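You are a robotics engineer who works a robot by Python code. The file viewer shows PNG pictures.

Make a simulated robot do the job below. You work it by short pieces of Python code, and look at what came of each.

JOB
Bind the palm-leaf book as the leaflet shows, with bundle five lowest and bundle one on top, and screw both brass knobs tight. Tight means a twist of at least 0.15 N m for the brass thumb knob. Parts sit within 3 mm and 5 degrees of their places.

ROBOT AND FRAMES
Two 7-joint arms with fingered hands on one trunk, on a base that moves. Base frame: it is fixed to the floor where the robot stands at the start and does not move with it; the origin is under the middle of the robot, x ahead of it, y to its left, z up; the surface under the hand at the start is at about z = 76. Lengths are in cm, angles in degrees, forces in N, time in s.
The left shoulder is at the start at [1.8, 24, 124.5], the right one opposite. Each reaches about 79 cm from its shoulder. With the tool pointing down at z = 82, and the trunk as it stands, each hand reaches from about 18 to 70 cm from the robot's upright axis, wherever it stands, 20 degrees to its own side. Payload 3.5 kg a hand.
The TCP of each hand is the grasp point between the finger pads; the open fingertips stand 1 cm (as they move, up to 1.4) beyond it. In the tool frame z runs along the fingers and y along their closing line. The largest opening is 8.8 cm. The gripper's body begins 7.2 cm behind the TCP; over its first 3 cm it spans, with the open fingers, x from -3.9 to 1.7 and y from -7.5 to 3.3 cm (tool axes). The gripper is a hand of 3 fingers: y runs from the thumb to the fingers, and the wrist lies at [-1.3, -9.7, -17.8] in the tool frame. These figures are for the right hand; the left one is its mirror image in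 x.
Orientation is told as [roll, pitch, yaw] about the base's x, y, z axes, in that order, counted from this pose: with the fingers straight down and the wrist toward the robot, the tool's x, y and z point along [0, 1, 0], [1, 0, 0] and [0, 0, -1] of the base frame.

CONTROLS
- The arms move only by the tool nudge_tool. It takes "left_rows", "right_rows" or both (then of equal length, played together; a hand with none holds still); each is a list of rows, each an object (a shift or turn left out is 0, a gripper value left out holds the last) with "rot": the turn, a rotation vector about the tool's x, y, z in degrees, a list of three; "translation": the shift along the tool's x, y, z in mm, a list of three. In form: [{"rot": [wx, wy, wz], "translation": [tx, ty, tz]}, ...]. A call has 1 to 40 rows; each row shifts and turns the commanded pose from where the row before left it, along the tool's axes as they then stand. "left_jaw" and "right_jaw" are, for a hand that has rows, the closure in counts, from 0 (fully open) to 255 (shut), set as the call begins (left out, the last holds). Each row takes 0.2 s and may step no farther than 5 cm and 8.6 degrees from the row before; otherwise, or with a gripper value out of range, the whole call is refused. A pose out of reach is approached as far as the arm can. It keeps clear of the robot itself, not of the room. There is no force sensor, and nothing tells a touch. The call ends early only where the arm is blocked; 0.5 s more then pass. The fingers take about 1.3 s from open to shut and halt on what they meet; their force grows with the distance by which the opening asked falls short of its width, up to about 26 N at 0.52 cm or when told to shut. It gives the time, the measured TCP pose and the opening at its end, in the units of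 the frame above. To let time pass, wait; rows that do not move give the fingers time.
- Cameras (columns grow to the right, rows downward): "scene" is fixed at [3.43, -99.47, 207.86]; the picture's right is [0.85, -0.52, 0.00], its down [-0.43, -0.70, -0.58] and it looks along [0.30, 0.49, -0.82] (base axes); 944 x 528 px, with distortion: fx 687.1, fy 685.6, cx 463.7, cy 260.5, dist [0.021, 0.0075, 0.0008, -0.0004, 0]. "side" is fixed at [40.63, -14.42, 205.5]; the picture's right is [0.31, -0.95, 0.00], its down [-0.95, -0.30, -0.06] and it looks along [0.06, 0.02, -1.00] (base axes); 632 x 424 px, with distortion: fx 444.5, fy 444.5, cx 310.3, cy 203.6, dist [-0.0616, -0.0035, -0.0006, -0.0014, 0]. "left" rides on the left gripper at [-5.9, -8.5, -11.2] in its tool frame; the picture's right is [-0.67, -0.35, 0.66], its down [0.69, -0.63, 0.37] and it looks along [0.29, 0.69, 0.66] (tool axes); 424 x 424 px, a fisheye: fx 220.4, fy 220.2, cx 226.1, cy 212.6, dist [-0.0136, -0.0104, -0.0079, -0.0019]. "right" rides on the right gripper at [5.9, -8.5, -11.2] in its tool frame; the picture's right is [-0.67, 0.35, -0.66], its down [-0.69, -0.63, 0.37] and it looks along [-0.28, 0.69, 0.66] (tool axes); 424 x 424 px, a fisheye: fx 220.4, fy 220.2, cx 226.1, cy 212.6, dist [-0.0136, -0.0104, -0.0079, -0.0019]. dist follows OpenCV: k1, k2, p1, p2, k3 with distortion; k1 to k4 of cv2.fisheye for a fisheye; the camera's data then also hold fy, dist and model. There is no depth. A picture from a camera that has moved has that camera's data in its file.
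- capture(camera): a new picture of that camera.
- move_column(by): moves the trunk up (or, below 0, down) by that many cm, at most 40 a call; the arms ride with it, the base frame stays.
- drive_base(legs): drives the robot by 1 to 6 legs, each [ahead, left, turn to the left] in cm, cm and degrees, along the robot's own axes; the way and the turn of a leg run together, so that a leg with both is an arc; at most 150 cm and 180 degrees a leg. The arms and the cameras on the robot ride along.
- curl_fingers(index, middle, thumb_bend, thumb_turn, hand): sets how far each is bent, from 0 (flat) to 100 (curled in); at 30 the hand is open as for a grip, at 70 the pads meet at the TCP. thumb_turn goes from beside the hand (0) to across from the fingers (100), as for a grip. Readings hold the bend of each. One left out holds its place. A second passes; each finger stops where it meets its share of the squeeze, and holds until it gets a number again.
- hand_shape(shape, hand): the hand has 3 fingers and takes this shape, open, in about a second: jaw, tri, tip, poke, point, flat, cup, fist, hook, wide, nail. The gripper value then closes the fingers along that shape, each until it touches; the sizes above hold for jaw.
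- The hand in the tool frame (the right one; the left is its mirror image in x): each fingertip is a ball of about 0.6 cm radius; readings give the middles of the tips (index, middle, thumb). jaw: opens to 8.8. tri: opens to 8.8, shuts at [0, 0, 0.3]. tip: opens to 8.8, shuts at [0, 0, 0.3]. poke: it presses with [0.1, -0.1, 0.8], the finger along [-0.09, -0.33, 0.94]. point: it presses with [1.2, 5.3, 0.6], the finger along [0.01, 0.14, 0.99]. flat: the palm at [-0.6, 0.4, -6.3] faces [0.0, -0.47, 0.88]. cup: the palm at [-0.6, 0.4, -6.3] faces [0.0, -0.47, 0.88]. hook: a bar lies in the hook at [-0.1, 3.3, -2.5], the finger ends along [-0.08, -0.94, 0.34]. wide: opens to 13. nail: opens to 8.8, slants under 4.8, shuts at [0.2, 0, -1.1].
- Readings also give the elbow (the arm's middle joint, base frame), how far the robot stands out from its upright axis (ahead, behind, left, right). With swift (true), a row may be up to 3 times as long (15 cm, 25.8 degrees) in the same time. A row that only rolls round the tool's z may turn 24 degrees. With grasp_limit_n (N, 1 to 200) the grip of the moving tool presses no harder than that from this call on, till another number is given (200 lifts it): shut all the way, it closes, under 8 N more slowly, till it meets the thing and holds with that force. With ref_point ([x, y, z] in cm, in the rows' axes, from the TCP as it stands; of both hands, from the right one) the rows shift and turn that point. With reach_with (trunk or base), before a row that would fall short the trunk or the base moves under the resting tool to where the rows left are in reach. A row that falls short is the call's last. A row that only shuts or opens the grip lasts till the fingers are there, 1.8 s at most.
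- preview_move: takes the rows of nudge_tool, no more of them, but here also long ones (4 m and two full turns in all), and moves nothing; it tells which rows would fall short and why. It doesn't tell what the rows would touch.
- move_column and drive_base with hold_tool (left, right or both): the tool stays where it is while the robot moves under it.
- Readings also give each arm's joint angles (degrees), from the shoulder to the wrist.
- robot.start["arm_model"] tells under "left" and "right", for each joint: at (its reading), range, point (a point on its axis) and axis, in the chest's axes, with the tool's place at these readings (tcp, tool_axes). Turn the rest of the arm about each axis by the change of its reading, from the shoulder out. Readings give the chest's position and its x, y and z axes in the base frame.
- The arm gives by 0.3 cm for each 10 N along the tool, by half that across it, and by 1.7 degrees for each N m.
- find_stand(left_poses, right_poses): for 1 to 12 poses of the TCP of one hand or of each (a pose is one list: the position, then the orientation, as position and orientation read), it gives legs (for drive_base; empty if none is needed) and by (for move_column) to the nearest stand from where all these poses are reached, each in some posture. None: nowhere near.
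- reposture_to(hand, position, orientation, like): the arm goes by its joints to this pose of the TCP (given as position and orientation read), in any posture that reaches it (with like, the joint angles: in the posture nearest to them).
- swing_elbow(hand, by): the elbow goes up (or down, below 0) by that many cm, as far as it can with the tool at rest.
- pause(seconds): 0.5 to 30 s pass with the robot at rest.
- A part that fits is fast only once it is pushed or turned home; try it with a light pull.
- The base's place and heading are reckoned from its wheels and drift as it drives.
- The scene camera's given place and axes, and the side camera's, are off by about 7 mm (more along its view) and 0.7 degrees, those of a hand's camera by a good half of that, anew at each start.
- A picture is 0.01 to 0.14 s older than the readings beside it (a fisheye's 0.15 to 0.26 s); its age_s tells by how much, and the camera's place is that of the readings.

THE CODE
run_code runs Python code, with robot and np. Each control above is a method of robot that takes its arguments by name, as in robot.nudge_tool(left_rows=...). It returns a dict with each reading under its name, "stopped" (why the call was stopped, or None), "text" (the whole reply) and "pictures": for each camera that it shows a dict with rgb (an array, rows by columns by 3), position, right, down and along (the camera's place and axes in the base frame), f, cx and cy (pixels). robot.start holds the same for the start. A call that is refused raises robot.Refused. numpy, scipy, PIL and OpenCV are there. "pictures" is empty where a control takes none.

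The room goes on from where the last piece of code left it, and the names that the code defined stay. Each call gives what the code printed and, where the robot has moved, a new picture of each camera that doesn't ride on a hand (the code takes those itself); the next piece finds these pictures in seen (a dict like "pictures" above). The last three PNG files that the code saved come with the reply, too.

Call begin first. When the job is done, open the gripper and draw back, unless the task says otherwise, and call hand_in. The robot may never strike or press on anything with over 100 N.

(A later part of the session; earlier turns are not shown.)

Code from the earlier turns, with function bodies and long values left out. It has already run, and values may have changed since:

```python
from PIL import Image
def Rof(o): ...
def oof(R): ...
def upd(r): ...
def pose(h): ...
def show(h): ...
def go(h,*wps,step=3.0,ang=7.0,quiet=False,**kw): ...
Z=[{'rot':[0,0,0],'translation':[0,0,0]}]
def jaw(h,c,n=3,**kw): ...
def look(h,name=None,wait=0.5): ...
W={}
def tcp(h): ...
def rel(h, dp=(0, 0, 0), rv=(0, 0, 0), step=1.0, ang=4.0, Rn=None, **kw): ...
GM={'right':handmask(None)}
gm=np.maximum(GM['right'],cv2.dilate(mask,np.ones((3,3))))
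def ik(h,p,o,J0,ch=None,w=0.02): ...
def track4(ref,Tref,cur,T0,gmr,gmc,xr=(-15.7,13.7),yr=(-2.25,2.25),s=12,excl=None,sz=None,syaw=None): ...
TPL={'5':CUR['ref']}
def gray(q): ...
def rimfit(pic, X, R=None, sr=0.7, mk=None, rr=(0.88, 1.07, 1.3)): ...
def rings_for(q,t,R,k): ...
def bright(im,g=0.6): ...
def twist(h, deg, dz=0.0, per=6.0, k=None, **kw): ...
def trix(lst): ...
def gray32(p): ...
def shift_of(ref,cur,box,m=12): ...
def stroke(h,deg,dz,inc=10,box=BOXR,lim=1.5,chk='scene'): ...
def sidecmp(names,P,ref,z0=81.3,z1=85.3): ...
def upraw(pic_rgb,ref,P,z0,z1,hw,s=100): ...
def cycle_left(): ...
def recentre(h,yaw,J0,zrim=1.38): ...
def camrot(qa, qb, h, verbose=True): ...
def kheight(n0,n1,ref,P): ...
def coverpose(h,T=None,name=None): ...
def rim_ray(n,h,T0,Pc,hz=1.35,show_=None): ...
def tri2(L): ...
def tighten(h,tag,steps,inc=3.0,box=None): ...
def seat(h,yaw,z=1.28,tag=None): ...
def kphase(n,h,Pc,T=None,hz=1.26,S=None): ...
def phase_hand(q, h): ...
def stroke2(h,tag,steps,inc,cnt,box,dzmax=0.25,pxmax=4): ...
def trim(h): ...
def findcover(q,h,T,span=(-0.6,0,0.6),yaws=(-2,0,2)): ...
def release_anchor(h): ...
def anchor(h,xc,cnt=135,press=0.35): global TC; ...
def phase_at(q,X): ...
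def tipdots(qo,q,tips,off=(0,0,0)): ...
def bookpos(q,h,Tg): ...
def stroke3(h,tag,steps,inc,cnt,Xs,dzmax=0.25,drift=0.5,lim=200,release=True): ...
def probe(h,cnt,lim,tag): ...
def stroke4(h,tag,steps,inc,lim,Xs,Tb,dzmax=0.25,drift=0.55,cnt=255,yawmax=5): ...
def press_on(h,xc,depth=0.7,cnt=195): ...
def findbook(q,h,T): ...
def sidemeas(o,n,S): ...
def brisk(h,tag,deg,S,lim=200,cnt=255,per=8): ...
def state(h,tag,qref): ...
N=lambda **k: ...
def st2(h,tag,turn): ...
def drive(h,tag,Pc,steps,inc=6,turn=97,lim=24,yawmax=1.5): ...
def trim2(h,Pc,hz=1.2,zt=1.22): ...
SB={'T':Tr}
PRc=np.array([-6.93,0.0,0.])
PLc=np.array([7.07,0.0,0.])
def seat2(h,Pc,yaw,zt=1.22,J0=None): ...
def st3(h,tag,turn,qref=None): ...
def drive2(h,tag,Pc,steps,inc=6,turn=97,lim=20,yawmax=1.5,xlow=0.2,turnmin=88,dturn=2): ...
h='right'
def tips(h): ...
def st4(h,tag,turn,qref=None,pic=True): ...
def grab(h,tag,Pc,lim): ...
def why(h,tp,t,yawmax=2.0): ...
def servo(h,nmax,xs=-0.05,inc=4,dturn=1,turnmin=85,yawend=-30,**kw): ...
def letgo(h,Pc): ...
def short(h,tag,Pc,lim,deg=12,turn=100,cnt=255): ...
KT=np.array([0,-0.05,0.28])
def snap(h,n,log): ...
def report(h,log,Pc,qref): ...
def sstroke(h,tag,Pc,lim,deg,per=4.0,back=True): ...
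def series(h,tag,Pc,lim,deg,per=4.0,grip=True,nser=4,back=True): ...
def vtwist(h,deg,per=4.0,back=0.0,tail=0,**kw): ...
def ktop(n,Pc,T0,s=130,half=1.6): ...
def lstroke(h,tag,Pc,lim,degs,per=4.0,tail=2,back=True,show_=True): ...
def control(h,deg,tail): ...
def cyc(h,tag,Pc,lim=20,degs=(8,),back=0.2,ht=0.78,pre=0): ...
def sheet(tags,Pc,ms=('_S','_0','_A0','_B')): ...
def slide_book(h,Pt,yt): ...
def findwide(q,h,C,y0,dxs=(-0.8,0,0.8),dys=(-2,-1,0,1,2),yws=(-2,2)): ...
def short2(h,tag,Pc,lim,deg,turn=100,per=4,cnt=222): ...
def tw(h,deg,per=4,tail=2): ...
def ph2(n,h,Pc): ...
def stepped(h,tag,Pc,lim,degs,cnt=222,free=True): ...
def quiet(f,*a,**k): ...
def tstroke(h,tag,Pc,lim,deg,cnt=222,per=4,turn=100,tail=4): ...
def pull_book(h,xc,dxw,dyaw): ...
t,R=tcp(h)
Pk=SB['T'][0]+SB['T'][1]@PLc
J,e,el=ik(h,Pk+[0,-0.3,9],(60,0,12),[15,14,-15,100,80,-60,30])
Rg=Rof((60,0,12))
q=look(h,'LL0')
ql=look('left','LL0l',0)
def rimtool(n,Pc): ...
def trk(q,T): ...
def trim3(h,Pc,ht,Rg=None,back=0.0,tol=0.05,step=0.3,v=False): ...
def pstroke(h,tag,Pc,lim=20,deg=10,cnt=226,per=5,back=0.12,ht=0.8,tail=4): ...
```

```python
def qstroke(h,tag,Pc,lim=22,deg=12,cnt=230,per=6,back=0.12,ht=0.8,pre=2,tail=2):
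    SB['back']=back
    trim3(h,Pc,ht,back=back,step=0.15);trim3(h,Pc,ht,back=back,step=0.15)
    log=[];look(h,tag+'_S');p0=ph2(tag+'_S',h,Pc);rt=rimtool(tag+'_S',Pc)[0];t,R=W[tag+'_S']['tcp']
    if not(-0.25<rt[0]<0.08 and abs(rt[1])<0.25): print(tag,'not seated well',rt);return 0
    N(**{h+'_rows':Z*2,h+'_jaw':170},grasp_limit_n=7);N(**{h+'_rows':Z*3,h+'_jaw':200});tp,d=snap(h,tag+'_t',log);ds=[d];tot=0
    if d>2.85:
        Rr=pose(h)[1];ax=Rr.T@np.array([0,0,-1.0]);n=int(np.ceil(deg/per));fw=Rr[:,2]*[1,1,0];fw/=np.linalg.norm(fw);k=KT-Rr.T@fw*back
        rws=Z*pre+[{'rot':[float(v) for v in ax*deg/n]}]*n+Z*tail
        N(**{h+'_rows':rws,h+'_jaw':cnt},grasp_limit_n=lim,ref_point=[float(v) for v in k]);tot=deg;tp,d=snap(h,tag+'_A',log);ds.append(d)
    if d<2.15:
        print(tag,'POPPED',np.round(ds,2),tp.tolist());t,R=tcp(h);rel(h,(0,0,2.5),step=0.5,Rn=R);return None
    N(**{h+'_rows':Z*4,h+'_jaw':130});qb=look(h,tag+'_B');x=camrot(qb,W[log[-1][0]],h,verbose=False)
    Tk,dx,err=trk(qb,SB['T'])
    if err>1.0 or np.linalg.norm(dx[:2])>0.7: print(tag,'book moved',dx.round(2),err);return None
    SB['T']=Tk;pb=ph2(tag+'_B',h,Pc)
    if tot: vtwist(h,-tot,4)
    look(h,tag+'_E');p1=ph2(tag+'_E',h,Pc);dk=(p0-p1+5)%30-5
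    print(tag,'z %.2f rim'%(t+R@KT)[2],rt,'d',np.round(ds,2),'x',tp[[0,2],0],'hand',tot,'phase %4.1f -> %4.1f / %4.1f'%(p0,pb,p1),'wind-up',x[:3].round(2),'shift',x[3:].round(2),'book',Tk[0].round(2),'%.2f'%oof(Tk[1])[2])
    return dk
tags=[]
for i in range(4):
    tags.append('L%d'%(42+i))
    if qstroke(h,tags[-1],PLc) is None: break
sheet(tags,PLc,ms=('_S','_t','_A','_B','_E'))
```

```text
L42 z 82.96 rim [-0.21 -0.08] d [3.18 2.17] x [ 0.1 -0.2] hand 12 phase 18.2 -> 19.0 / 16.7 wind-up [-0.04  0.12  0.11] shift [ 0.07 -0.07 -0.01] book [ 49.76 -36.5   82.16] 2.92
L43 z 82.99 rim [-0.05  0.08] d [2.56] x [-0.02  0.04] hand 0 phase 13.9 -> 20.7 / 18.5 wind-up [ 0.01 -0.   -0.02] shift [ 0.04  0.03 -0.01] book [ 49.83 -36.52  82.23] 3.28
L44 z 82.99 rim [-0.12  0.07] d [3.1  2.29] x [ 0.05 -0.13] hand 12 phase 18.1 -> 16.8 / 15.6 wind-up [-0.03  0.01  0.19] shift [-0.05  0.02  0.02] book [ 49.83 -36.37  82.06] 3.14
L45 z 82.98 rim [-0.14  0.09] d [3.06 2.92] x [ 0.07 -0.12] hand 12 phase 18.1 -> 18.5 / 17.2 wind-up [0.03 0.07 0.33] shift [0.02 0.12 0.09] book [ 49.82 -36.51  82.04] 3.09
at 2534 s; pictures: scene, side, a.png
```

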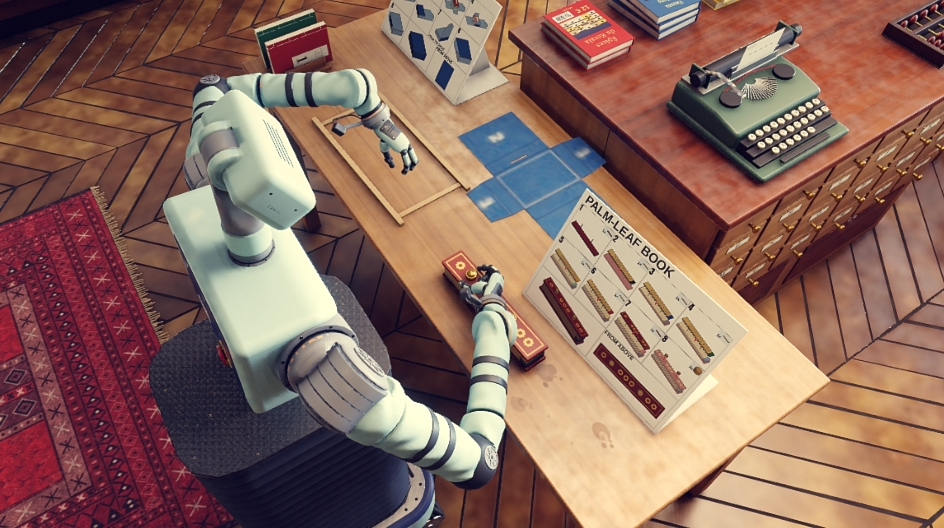

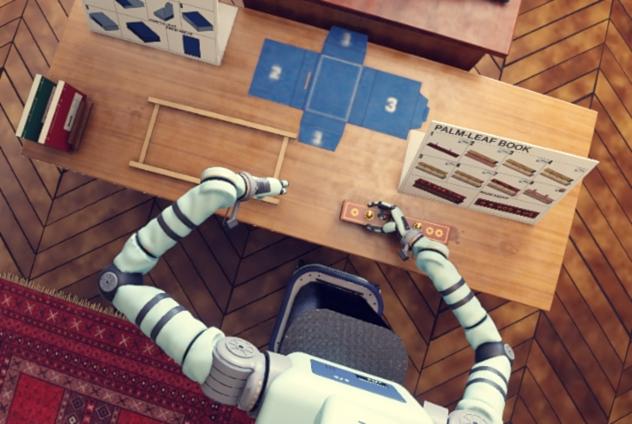

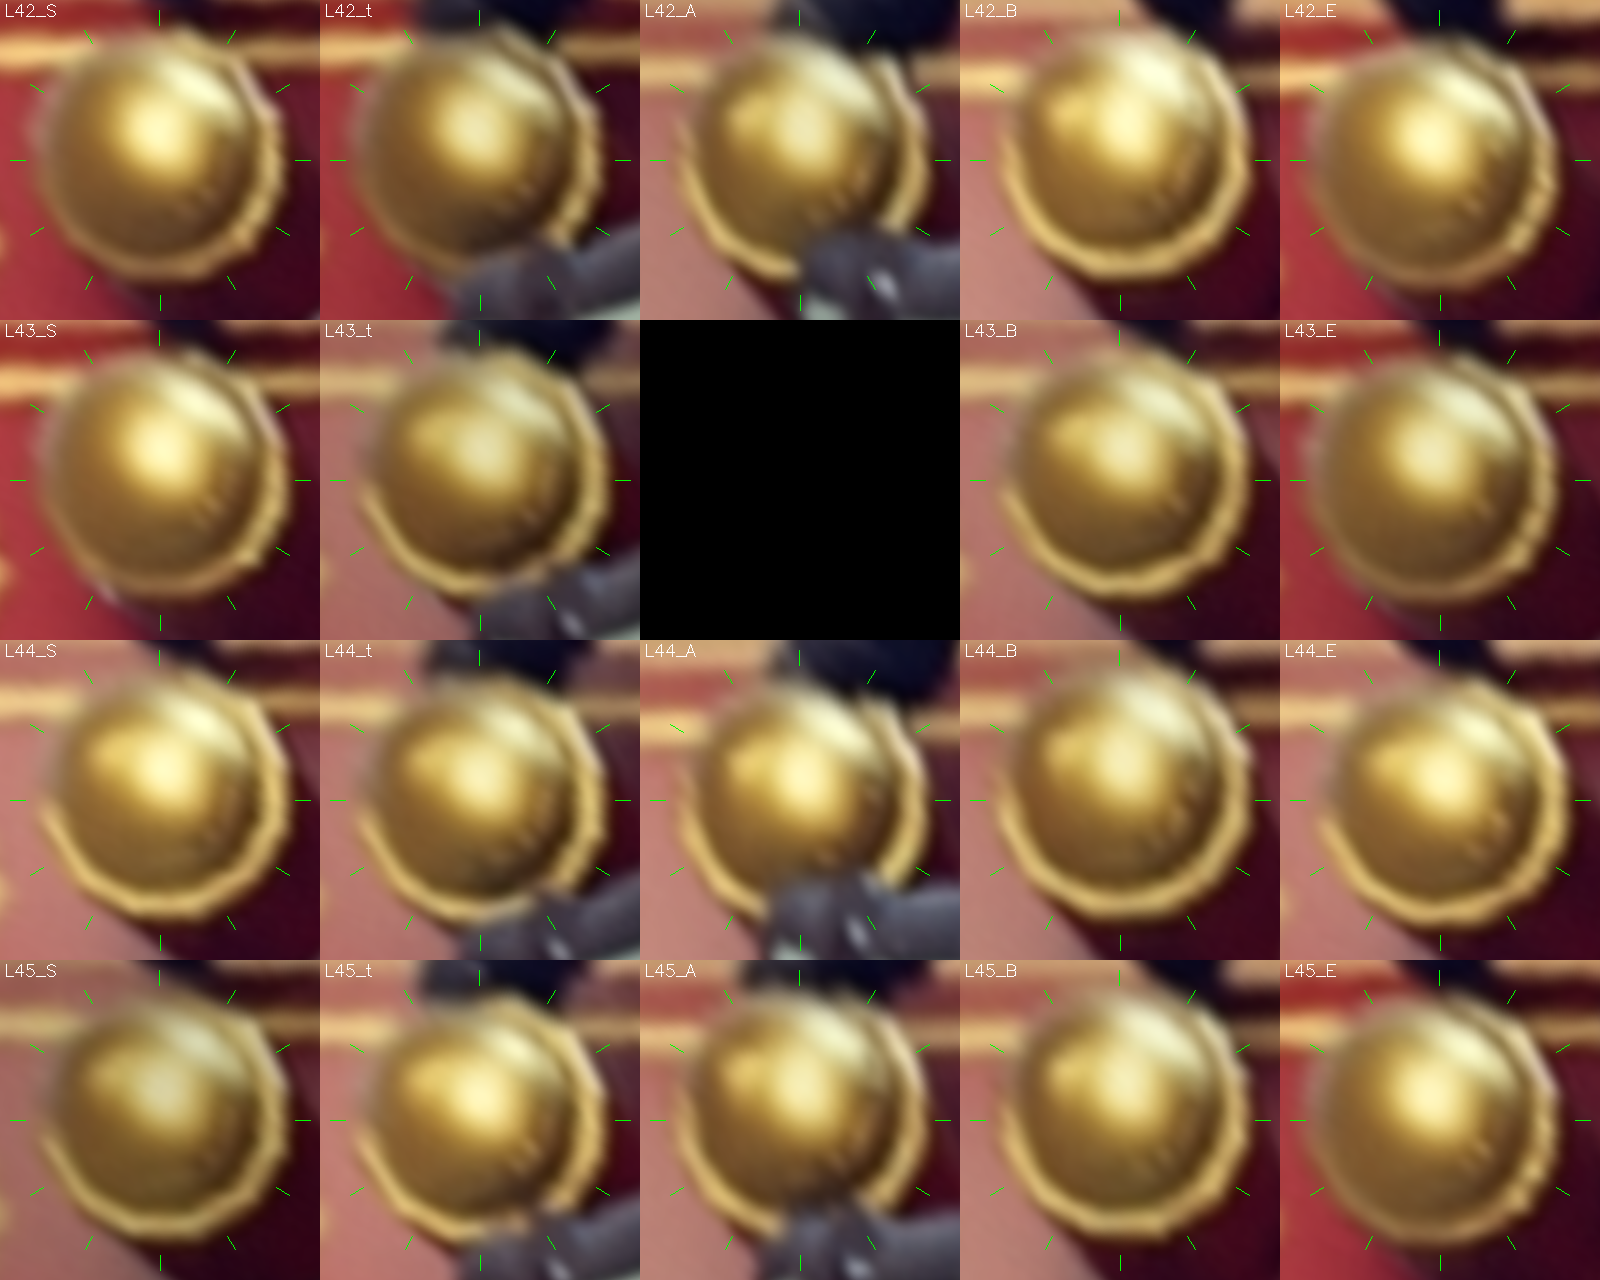

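```python
tags=[]
for i in range(5):
    tags.append('L%d'%(46+i))
    if qstroke(h,tags[-1],PLc,lim=26,deg=12,cnt=230,back=0.1,ht=0.76,pre=1) is None: break
    if i in (1,3): vtwist(h,7 if i==1 else -14,4)
sheet(tags,PLc,ms=('_S','_A','_B','_E'))
```

```text
L46 z 82.90 rim [-0.22  0.17] d [3.08 2.36] x [ 0.08 -0.04] hand 12 phase 16.7 -> 16.4 / 15.7 wind-up [0.03 0.04 0.05] shift [-0.03 -0.13  0.06] book [ 49.98 -36.17  82.07] 2.71
L47 z 82.96 rim [-0.06  0.21] d [3.12 2.36] x [ 0.1  -0.06] hand 12 phase 17.0 -> 18.3 / 21.3 wind-up [0.02 0.08 0.08] shift [-0.02 -0.06  0.01] book [ 49.98 -36.21  82.18] 2.09
L48 book moved [-0.25  1.34  0.09 -1.36] 0.6090514659881592
at 2565 s; pictures: scene, side, a.png
```

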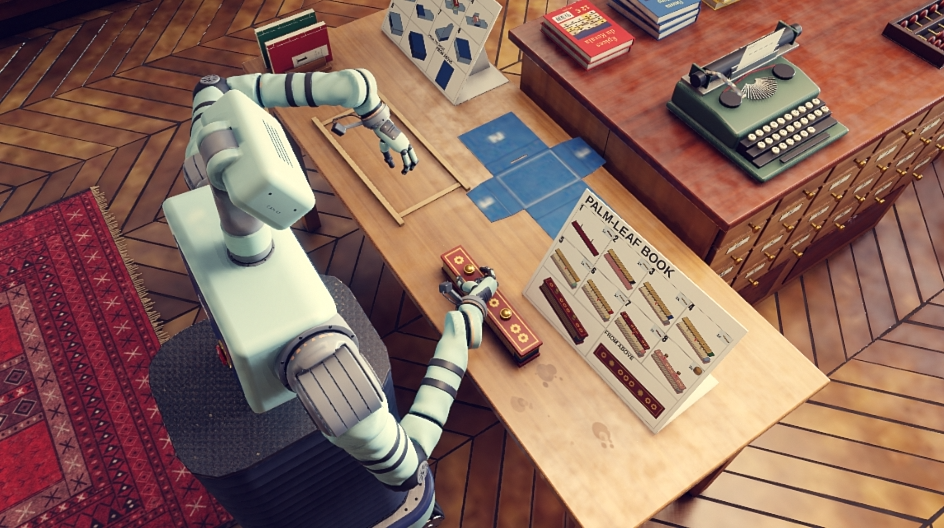

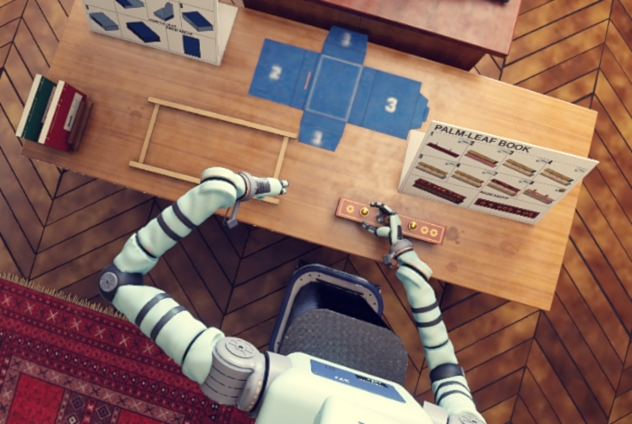

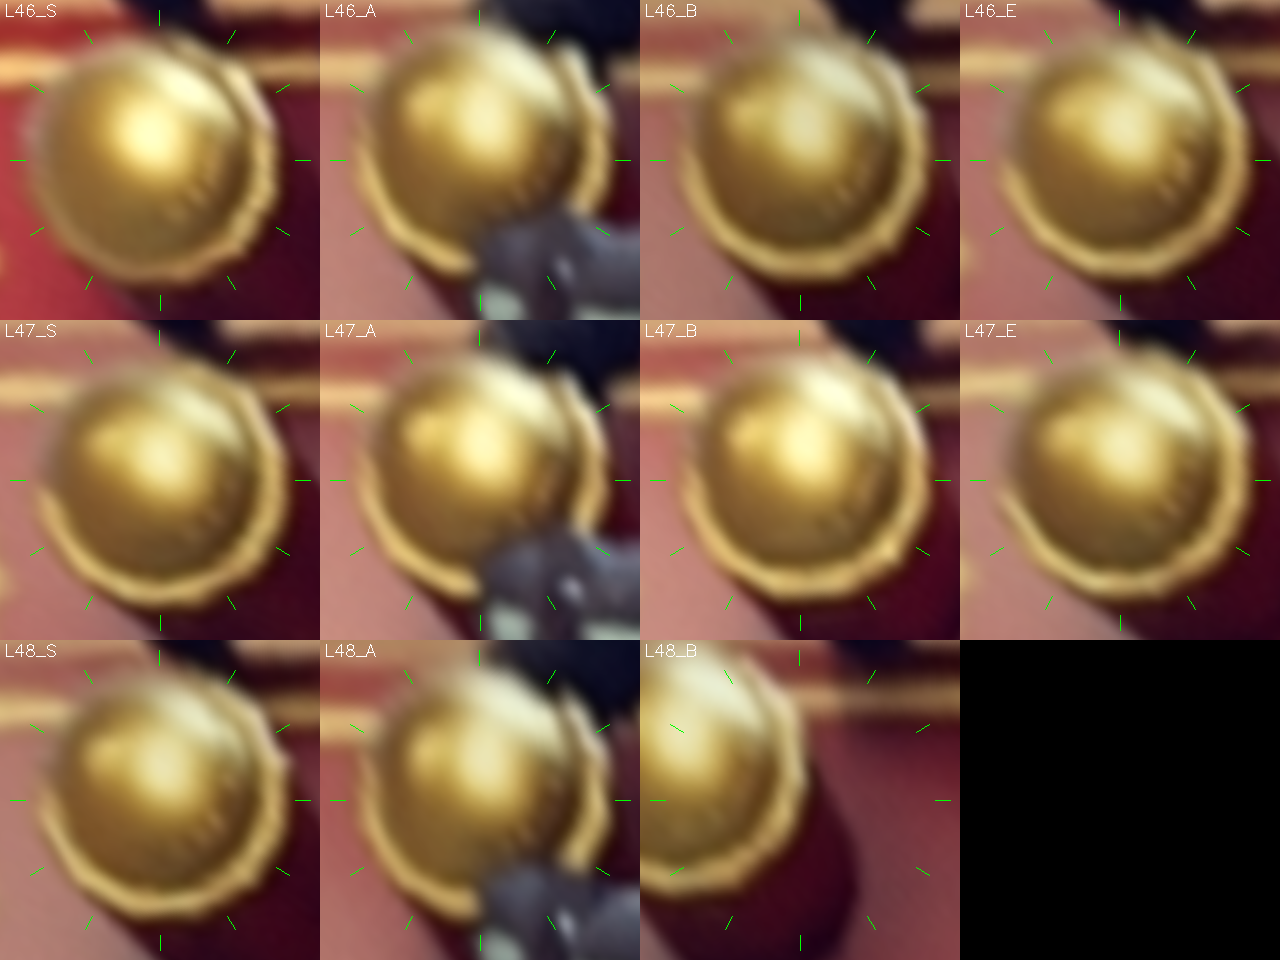

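```python
q=look(h,'tr');Tk,dx,err=trk(q,(SB['T'][0]+[-0.25,1.34,0],Rof((0,0,oof(SB['T'][1])[2]-1.36))));print(Tk[0].round(2),oof(Tk[1])[2],err);SB['T']=Tk
vtwist(h,-16,4);show(h)
trim3(h,PLc,0.8,back=0.3,step=0.25,v=True)
def qstroke(h,tag,Pc,lim=22,deg=12,cnt=230,per=6,back=0.12,ht=0.8,pre=2,tail=2):
    SB['back']=back
    for k_ in range(4):
        trim3(h,Pc,ht,back=back,step=0.15)
        look(h,tag+'_S');rt=rimtool(tag+'_S',Pc)[0];t,R=W[tag+'_S']['tcp'];zz=(t+R@KT)[2]
        if k_ and abs(rt[0]+back+0.03)<0.08 and abs(rt[1])<0.22 and abs(zz-82.2-ht)<0.1: break
    else: print(tag,'not seated well',rt,zz);return 0
    log=[];p0=ph2(tag+'_S',h,Pc)
    N(**{h+'_rows':Z*2,h+'_jaw':170},grasp_limit_n=7);N(**{h+'_rows':Z*3,h+'_jaw':200});tp,d=snap(h,tag+'_t',log);ds=[d];tot=0
    if d>2.85:
        Rr=pose(h)[1];ax=Rr.T@np.array([0,0,-1.0]);n=int(np.ceil(deg/per));fw=Rr[:,2]*[1,1,0];fw/=np.linalg.norm(fw);k=KT-Rr.T@fw*back
        rws=Z*pre+[{'rot':[float(v) for v in ax*deg/n]}]*n+Z*tail
        N(**{h+'_rows':rws,h+'_jaw':cnt},grasp_limit_n=lim,ref_point=[float(v) for v in k]);tot=deg;tp,d=snap(h,tag+'_A',log);ds.append(d)
    if d<2.0:
        print(tag,'POPPED',np.round(ds,2),tp.tolist());t,R=tcp(h);rel(h,(0,0,2.5),step=0.5,Rn=R);return None
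    N(**{h+'_rows':Z*4,h+'_jaw':130});qb=look(h,tag+'_B');x=camrot(qb,W[log[-1][0]],h,verbose=False)
    Tk,dx,err=trk(qb,SB['T'])
    if err>1.0 or np.linalg.norm(dx[:2])>0.7: print(tag,'book moved',dx.round(2),err);return None
    SB['T']=Tk;pb=ph2(tag+'_B',h,Pc);rb=rimtool(tag+'_B',Pc)[0]
    if tot: vtwist(h,-tot,4)
    look(h,tag+'_E');p1=ph2(tag+'_E',h,Pc);dk=(p0-p1+5)%30-5
    print(tag,'z %.2f rim'%zz,rt,'->',rb,'d',np.round(ds,2),'hand',tot,'phase %4.1f -> %4.1f / %4.1f'%(p0,pb,p1),'wind-up',x[:3].round(2),'shift',x[3:].round(2),'book',Tk[0].round(2),'%.2f'%oof(Tk[1])[2])
    return dk
tags=[]
for i in range(3):
    tags.append('L%d'%(50+i))
    if qstroke(h,tags[-1],PLc,lim=22,deg=12,cnt=228,back=0.3,ht=0.76,pre=2,tail=3) is None: break
sheet(tags,PLc,ms=('_S','_A','_B','_E'))
```

```text
[ 49.98 -34.89  82.14] 1.1608249723997839 0.7364252209663391
right t 2566.7 [49.72, -29.21, 83.08] [60.2, -0.3, 8.9] gap 4.29 J [28.2, 27.7, -48.8, 92.7, 59.4, -24.2, 57.0] elb [23.22, -67.77, 94.76]
trim [ 0.13  1.39 -0.05] book [ 50.01 -35.02  82.12] 1.27 err 0.64 rim (array([-0.31,  0.11]), np.float32(-0.03))
L50 z 82.88 rim [-0.3   0.13] -> [0.06 0.26] d [2.87 2.31] hand 12 phase 23.3 -> 19.3 / 16.5 wind-up [0.03 0.07 0.06] shift [-0.04 -0.05  0.04] book [ 50.01 -34.75  82.32] 0.48
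L51 z 83.02 rim [-0.32  0.1 ] -> [0.05 0.24] d [3.01 2.36] hand 12 phase 17.9 -> 18.6 / 17.1 wind-up [-0.03  0.08  0.03] shift [ 0.02 -0.05  0.01] book [ 50.18 -34.49  82.06] -0.21
L52 z 82.96 rim [-0.3   0.13] -> [-0.21  0.09] d [3.17 2.34] hand 12 phase 17.7 -> 18.6 / 18.1 wind-up [ 0.2  -0.1   0.45] shift [-0.   -0.    0.12] book [ 50.24 -34.42  81.93] -0.47
at 2603 s; pictures: scene, side, a.png
```

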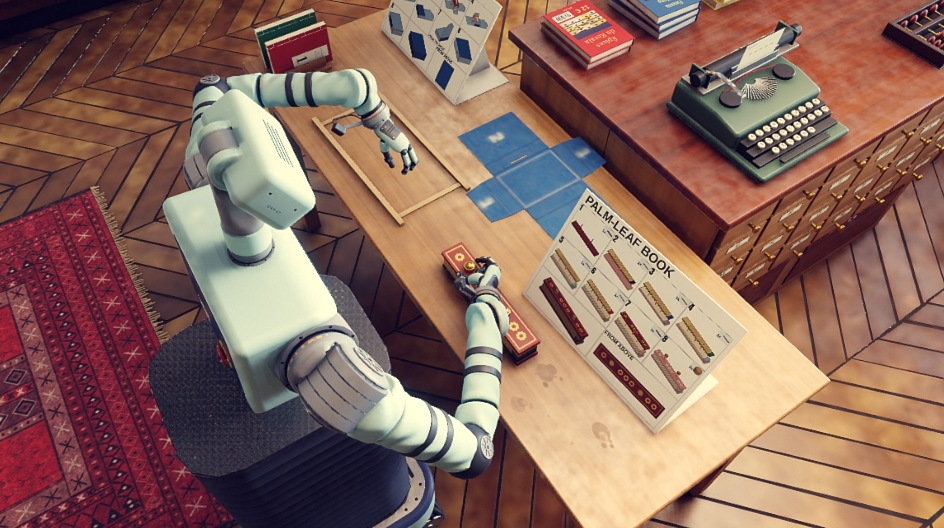

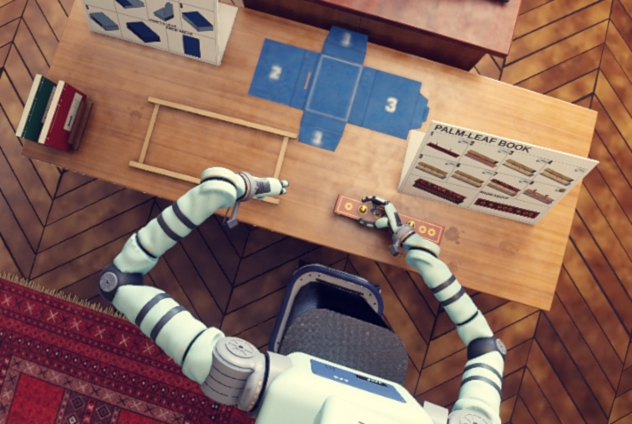

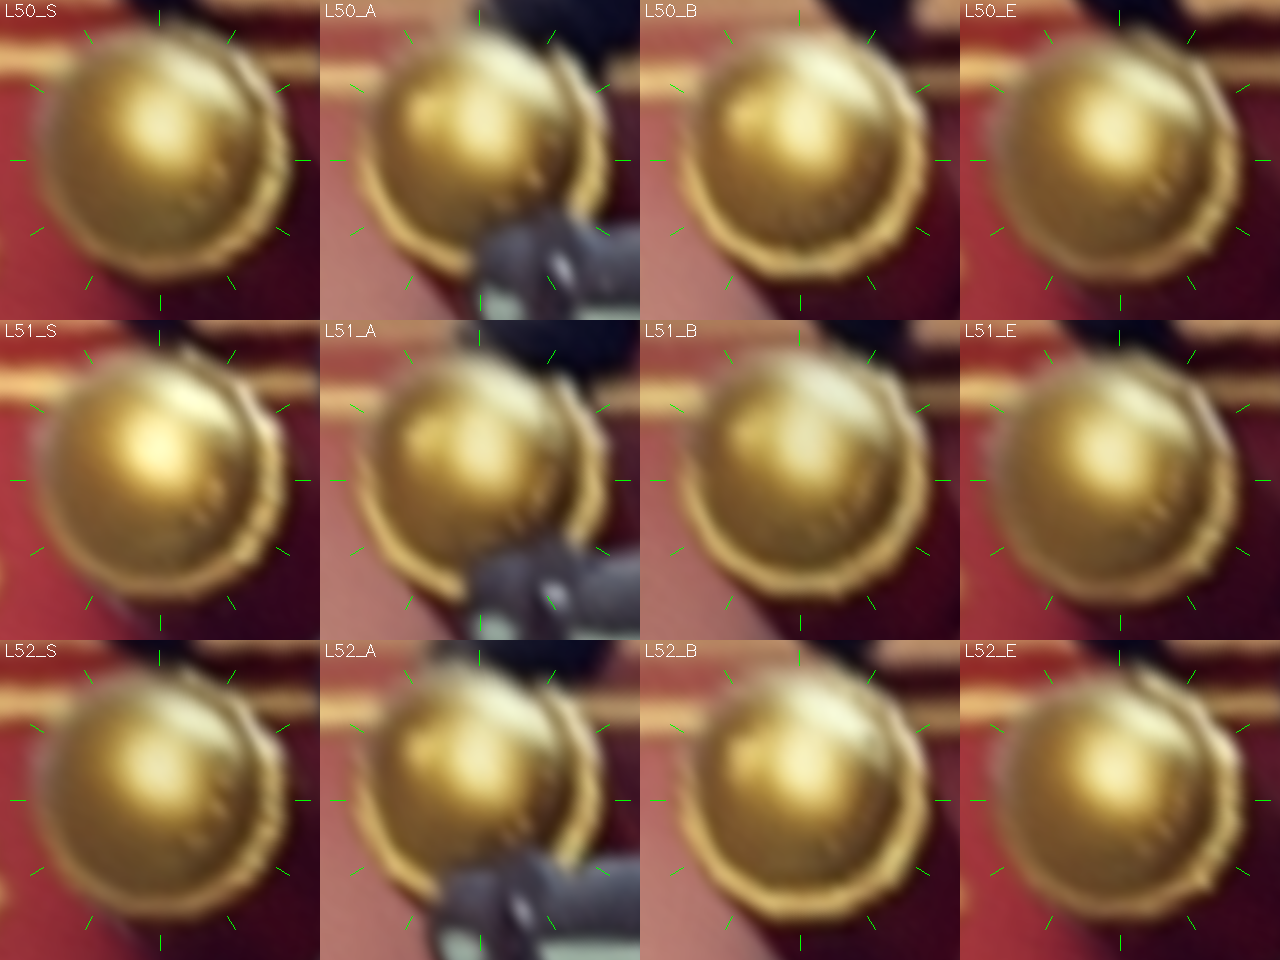

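```python
t,R=tcp(h);rel(h,(0,0,7.5),step=0.8,Rn=R)
Pk=SB['T'][0]+SB['T'][1]@PRc;print(Pk.round(2))
J,e,el=ik(h,np.array([Pk[0],Pk[1]-0.2,90.5]),(60,0,9),[7,18,-9,100,88,-60,28]);print(J,e,el)
upd(robot.reposture_to(hand=h,position=[float(Pk[0]),float(Pk[1]-0.2),90.5],orientation=[60,0,9],like=[float(j) for j in J]));show(h)
go(h,((Pk[0],Pk[1],85.5),(60,0,9)),step=1.0)
q=look(h,'tr');SB['T']=findbook(q,h,SB['T'])
trim3(h,PRc,1.6,back=0.3,step=0.4,v=True);trim3(h,PRc,0.85,back=0.3,step=0.2,v=True)
tags=[]
for i in range(3):
    tags.append('R%d'%(50+i))
    if qstroke(h,tags[-1],PRc,lim=22,deg=12,cnt=228,back=0.3,ht=0.76,pre=2,tail=3) is None: break
sheet(tags,PRc,ms=('_S','_A','_B','_E'))
```

```text
[ 50.18 -41.35  81.93]
[ 13.  22. -10. 106.  85. -66.  43.] 0.0 [ 16. -67.  92.]
right t 2606.9 [50.17, -41.69, 90.45] [59.9, 0.1, 8.9] gap 4.28 J [13.3, 22.7, -11.1, 106.2, 85.7, -65.2, 43.5] elb [15.92, -67.46, 92.35]
right t 2608.3 [50.08, -41.15, 85.51] [59.9, 0.1, 9.0] gap 4.28 J [11.5, 18.8, -11.5, 98.4, 86.5, -61.8, 32.1] elb [15.1, -65.44, 91.21]
right book [ 50.32 -34.33  82.16] yaw -0.21 err 0.67
trim [ 0.1  -0.07 -1.7 ] book [ 50.31 -34.33  82.16] -0.20 err 0.52 rim (array([ 0.67, -0.32]), np.float32(-0.04))
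trim [-0.01 -0.05 -0.72] book [ 50.2  -34.4   82.14] -0.14 err 0.63 rim (array([ 0.44, -0.39]), np.float32(0.04))
R50 z 82.98 rim [-0.39  0.06] -> [-0.34  0.04] d [2.75] hand 0 phase  3.9 ->  2.9 /  2.6 wind-up [-0.   -0.01  0.02] shift [ 0.01  0.   -0.01] book [ 50.21 -34.22  82.24] -0.31
R51 z 82.88 rim [-0.35  0.02] -> [-0.25 -0.03] d [2.99 2.22] hand 12 phase  4.2 -> 25.0 / 26.3 wind-up [0.03 0.05 0.03] shift [-0.03  0.04  0.04] book [ 50.31 -34.    82.06] -0.31
R52 book moved [0.21 0.81 0.   0.08] 0.6900386810302734
at 2644 s; pictures: scene, side, a.png
```

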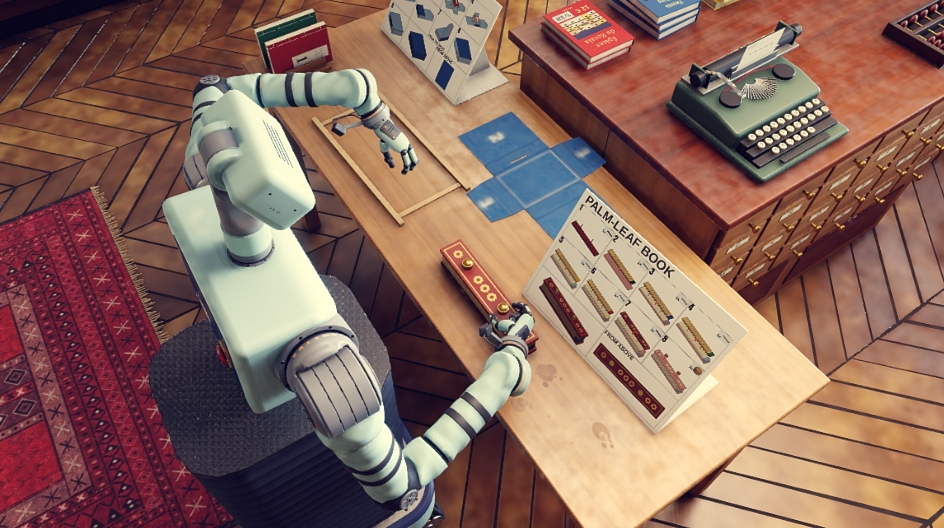

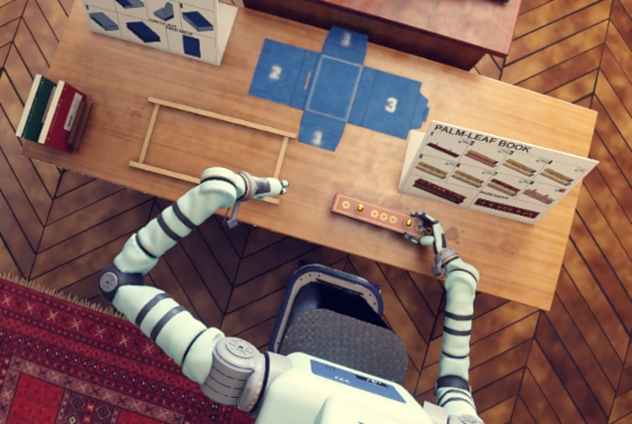

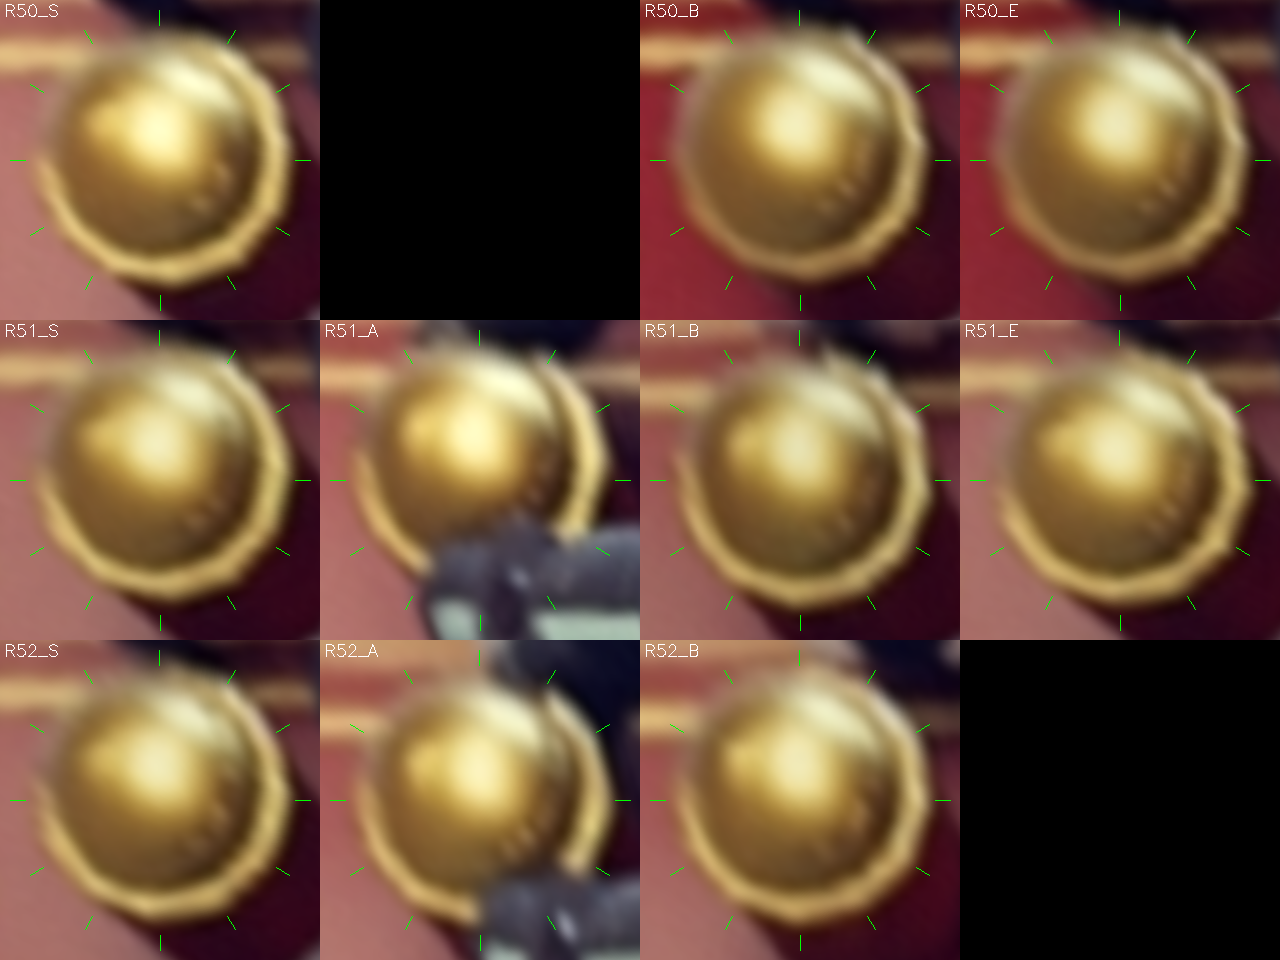

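```python
q=look(h,'tr');Tk,dx,err=trk(q,(SB['T'][0]+[0.2,0.8,0],SB['T'][1]));print(Tk[0].round(2),oof(Tk[1])[2],err);SB['T']=Tk
vtwist(h,-12,4)
trim3(h,PRc,0.8,back=0.33,step=0.25,v=True)
tags=[]
for i in range(4):
    tags.append('R%d'%(53+i))
    if qstroke(h,tags[-1],PRc,lim=20,deg=9,per=4.5,cnt=228,back=0.33,ht=0.79,pre=2,tail=3) is None: break
sheet(tags,PRc,ms=('_S','_A','_B','_E'))
```

```text
[ 50.48 -33.45  82.24] -0.32246639511859243 0.6435895562171936
trim [ 0.16  0.76 -0.05] book [ 50.5  -33.43  82.03] -0.28 err 0.65 rim (array([0.17, 0.31]), np.float32(0.17))
R53 z 83.00 rim [-0.41  0.1 ] -> [-0.42 -0.  ] d [3.01 2.94] hand 9 phase 26.5 -> 28.3 / 29.6 wind-up [0.02 0.09 0.14] shift [-0.02  0.04  0.01] book [ 50.45 -33.44  82.12] -0.19
R54 not seated well [-0.34  0.23] 82.98956506146283
R55 not seated well [-0.34  0.22] 82.98988671000848
R56 not seated well [-0.34  0.23] 82.98956506146283
at 2672 s; pictures: scene, side, a.png
```

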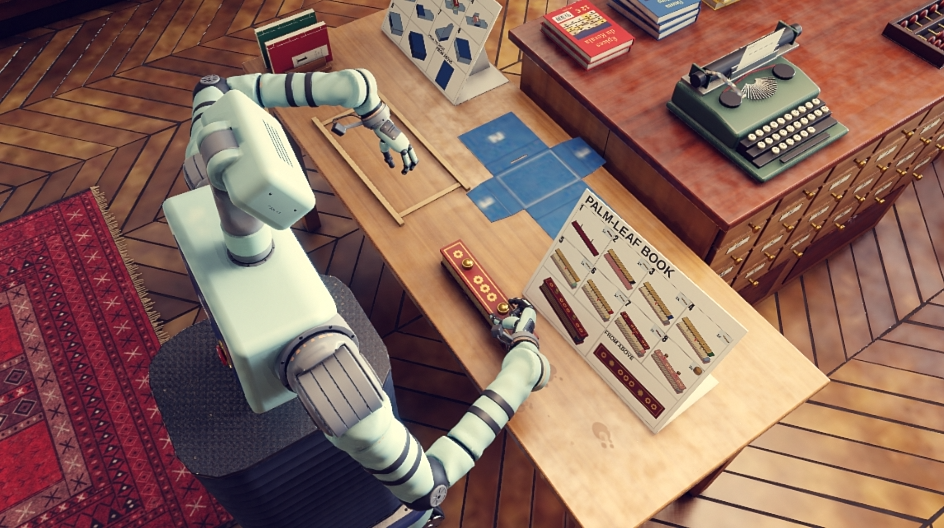

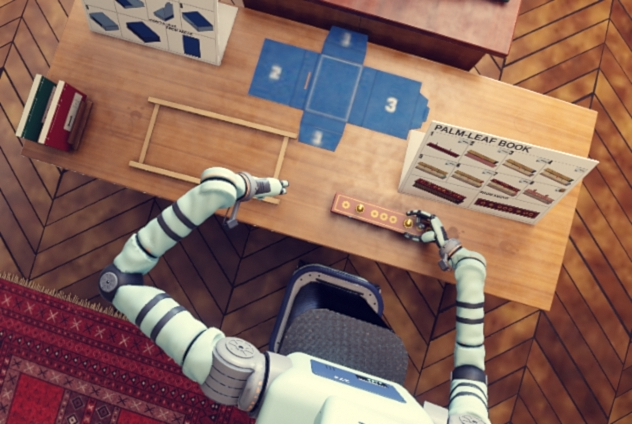

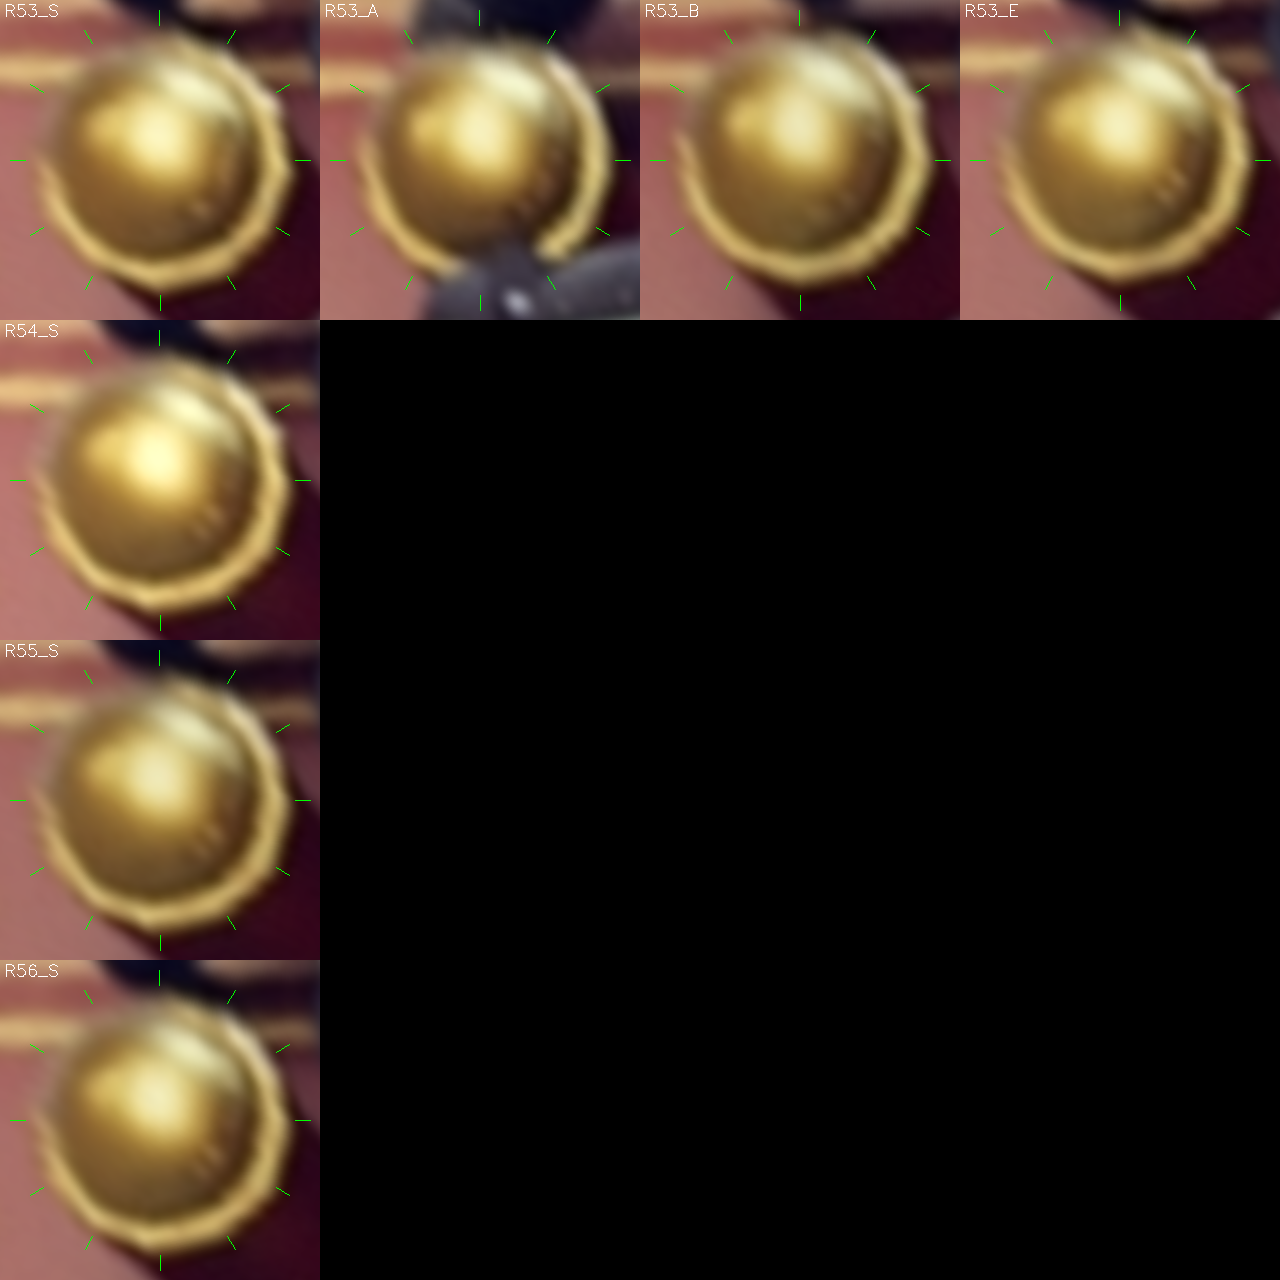

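```python
rel(h,(0.1,0,0),step=0.1)
vtwist(h,-4,4)
tags=[]
for i in range(3):
    tags.append('R%d'%(57+i))
    r_=qstroke(h,tags[-1],PRc,lim=21,deg=16,per=5.4,cnt=228,back=0.37,ht=0.8,pre=2,tail=2)
    if r_ is None: break
sheet(tags,PRc,ms=('_S','_A','_B','_E'))
```

```text
R57 z 83.02 rim [-0.35  0.2 ] -> [-0.58  0.33] d [3.23 2.65] hand 16 phase 24.8 -> 18.4 / 17.4 wind-up [-0.05  0.06  0.15] shift [ 0.03  0.08 -0.05] book [ 50.63 -33.61  82.12] -0.79
R58 not seated well [-0.46  0.22] 82.99463136563
R59 POPPED [3.26 0.66] [[0.23, 0.31, 0.08], [-0.74, -0.13, -4.88], [0.34, -0.35, -0.06]]
at 2699 s; pictures: scene, side, a.png
```

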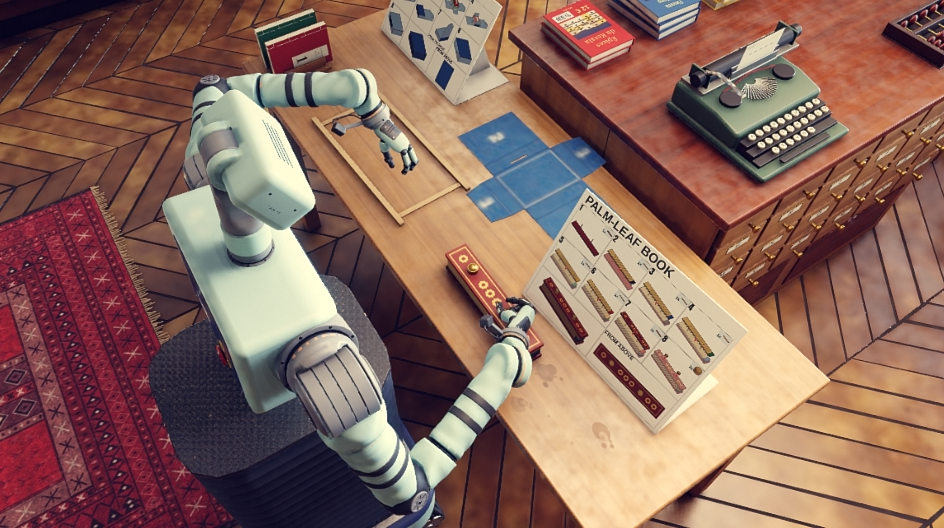

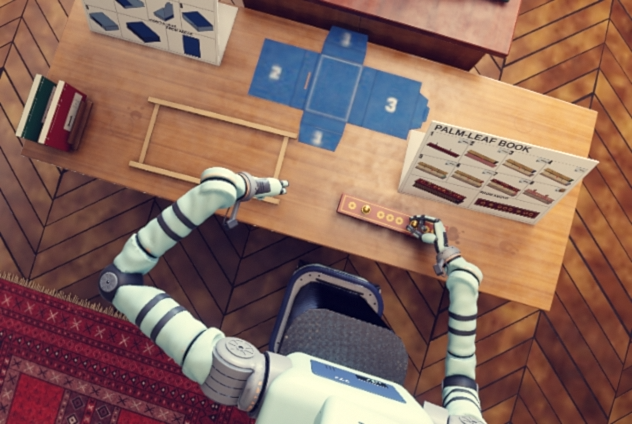

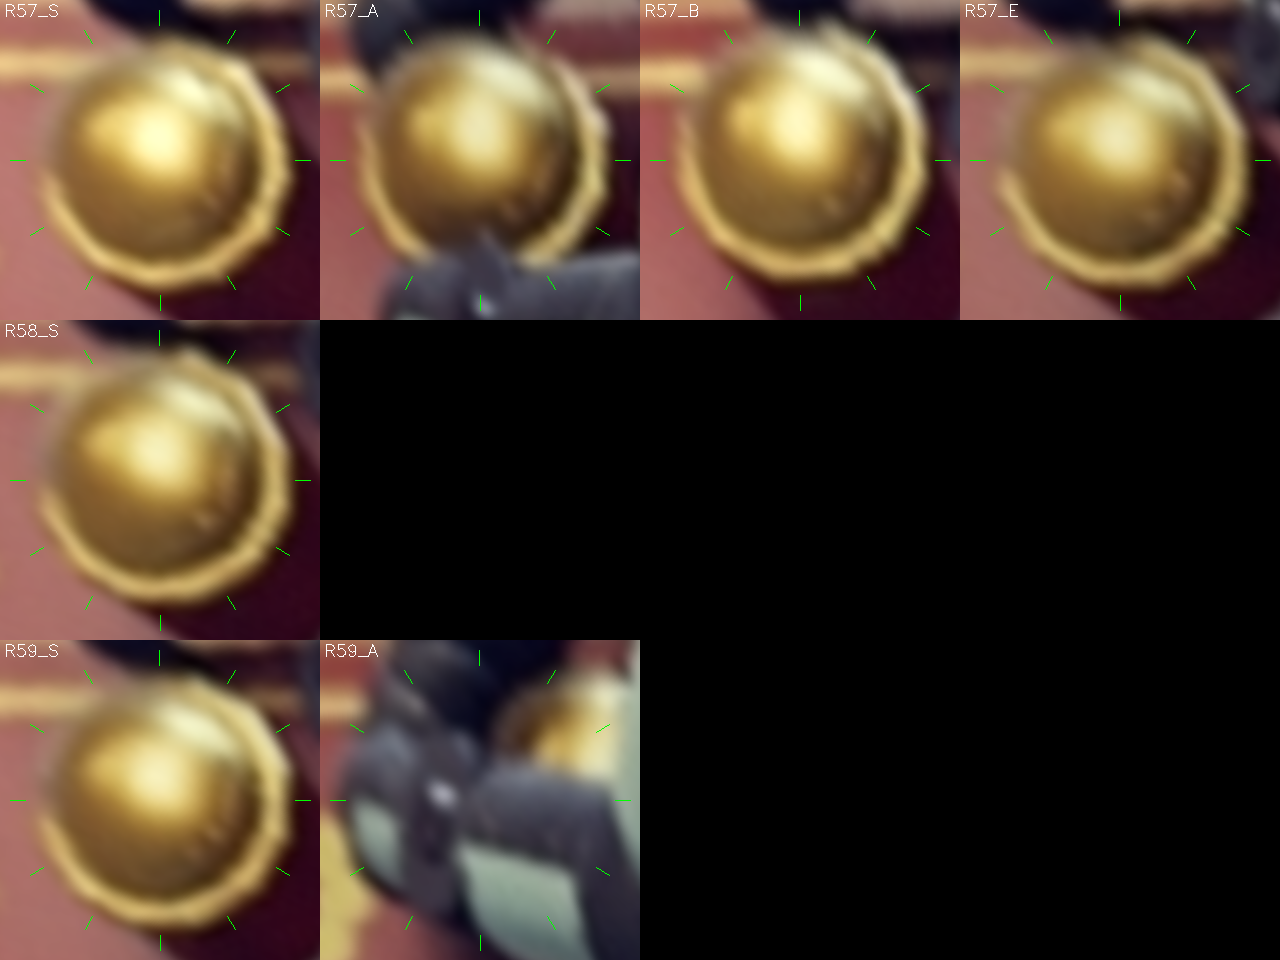

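```python
t,R=tcp(h);rel(h,(0,0,5.0),step=0.8,Rn=R)
q=look(h,'R59_up');SB['T']=findwide(q,h,(50.8,-34.8),-0.5,dys=(-1,0,1))
upd(robot.hand_shape(shape='jaw',hand=h));jaw(h,140,n=4)
Pk=SB['T'][0]+SB['T'][1]@PRc
J,e,el=ik(h,np.array([Pk[0],Pk[1],91]),(0,0,25),[21,8,-24,106,41,-94,31]);print(J,e,el)
upd(robot.reposture_to(hand=h,position=[float(Pk[0]),float(Pk[1]),91.0],orientation=[0,0,25],like=[float(j) for j in J]));show(h)
seat2(h,PRc,25,zt=1.22)
tot=0
for i in range(3):
    dk=tstroke(h,'R%d'%(60+i),PRc,18,18,cnt=226,per=4.5)
    if dk is None: break
```

```text
right book [ 50.53 -35.25  82.16] yaw -0.86 err 0.82
jaw 140 gap 3.98 [[0.52, 2.64, 0.46], [-0.95, 2.6, 0.3], [-0.05, -2.67, 0.3]] [52.0, 52.0, 52.0, 100.0]
[  24.    6.  -15.  117.   50. -116.   41.] 0.0 [ 21. -58.  92.]
right t 2705.9 [50.47, -42.17, 90.98] [0.0, 0.0, 24.9] gap 3.94 J [26.0, 13.0, -20.0, 117.7, 54.5, -113.9, 48.3] elb [22.59, -61.64, 92.65]
jaw 140 gap 3.94 [[0.52, 2.64, 0.46], [-0.95, 2.6, 0.3], [-0.05, -2.67, 0.3]] [52.0, 52.0, 52.0, 100.0]
trim [ 0.1  -0.02 -0.16] fit 0.56 knob in cover [-6.93  0.12 -1.2 ] tcp z 83.53
trim [-0.04  0.04 -0.07] fit 0.54 knob in cover [-6.93  0.14 -1.2 ] tcp z 83.47
right t 2712.6 [50.56, -41.97, 83.26] [0.0, 0.0, 25.1] gap 3.94 J [20.5, 15.4, -25.5, 109.3, 42.7, -93.2, 39.3] elb [19.67, -62.65, 91.56]
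R60 d 3.08->2.93 th x 0.01->-0.35 i/m y [1.46 1.37] phase 13.8 ->  6.0 knob   7.7 wind-up [0.03 0.01 0.23] shift [-0.04  0.03  0.04] book [ 50.67 -35.21  82.19] -0.90
R61 d 3.02->2.81 th x 0.00->-0.19 i/m y [1.27 1.16] phase 10.4 ->  7.6 knob   2.8 wind-up [ 0.07 -0.01  0.2 ] shift [-0.01  0.09  0.02] book [ 50.64 -35.23  82.27] -0.91
R62 d 2.99->2.73 th x -0.02->-0.44 i/m y [1.36 1.45] phase  4.9 ->  7.8 knob  -3.0 wind-up [0.03 0.01 0.21] shift [-0.02 -0.01 -0.  ] book [ 50.61 -35.2   82.21] -1.02
at 2745 s; pictures: scene, side
```

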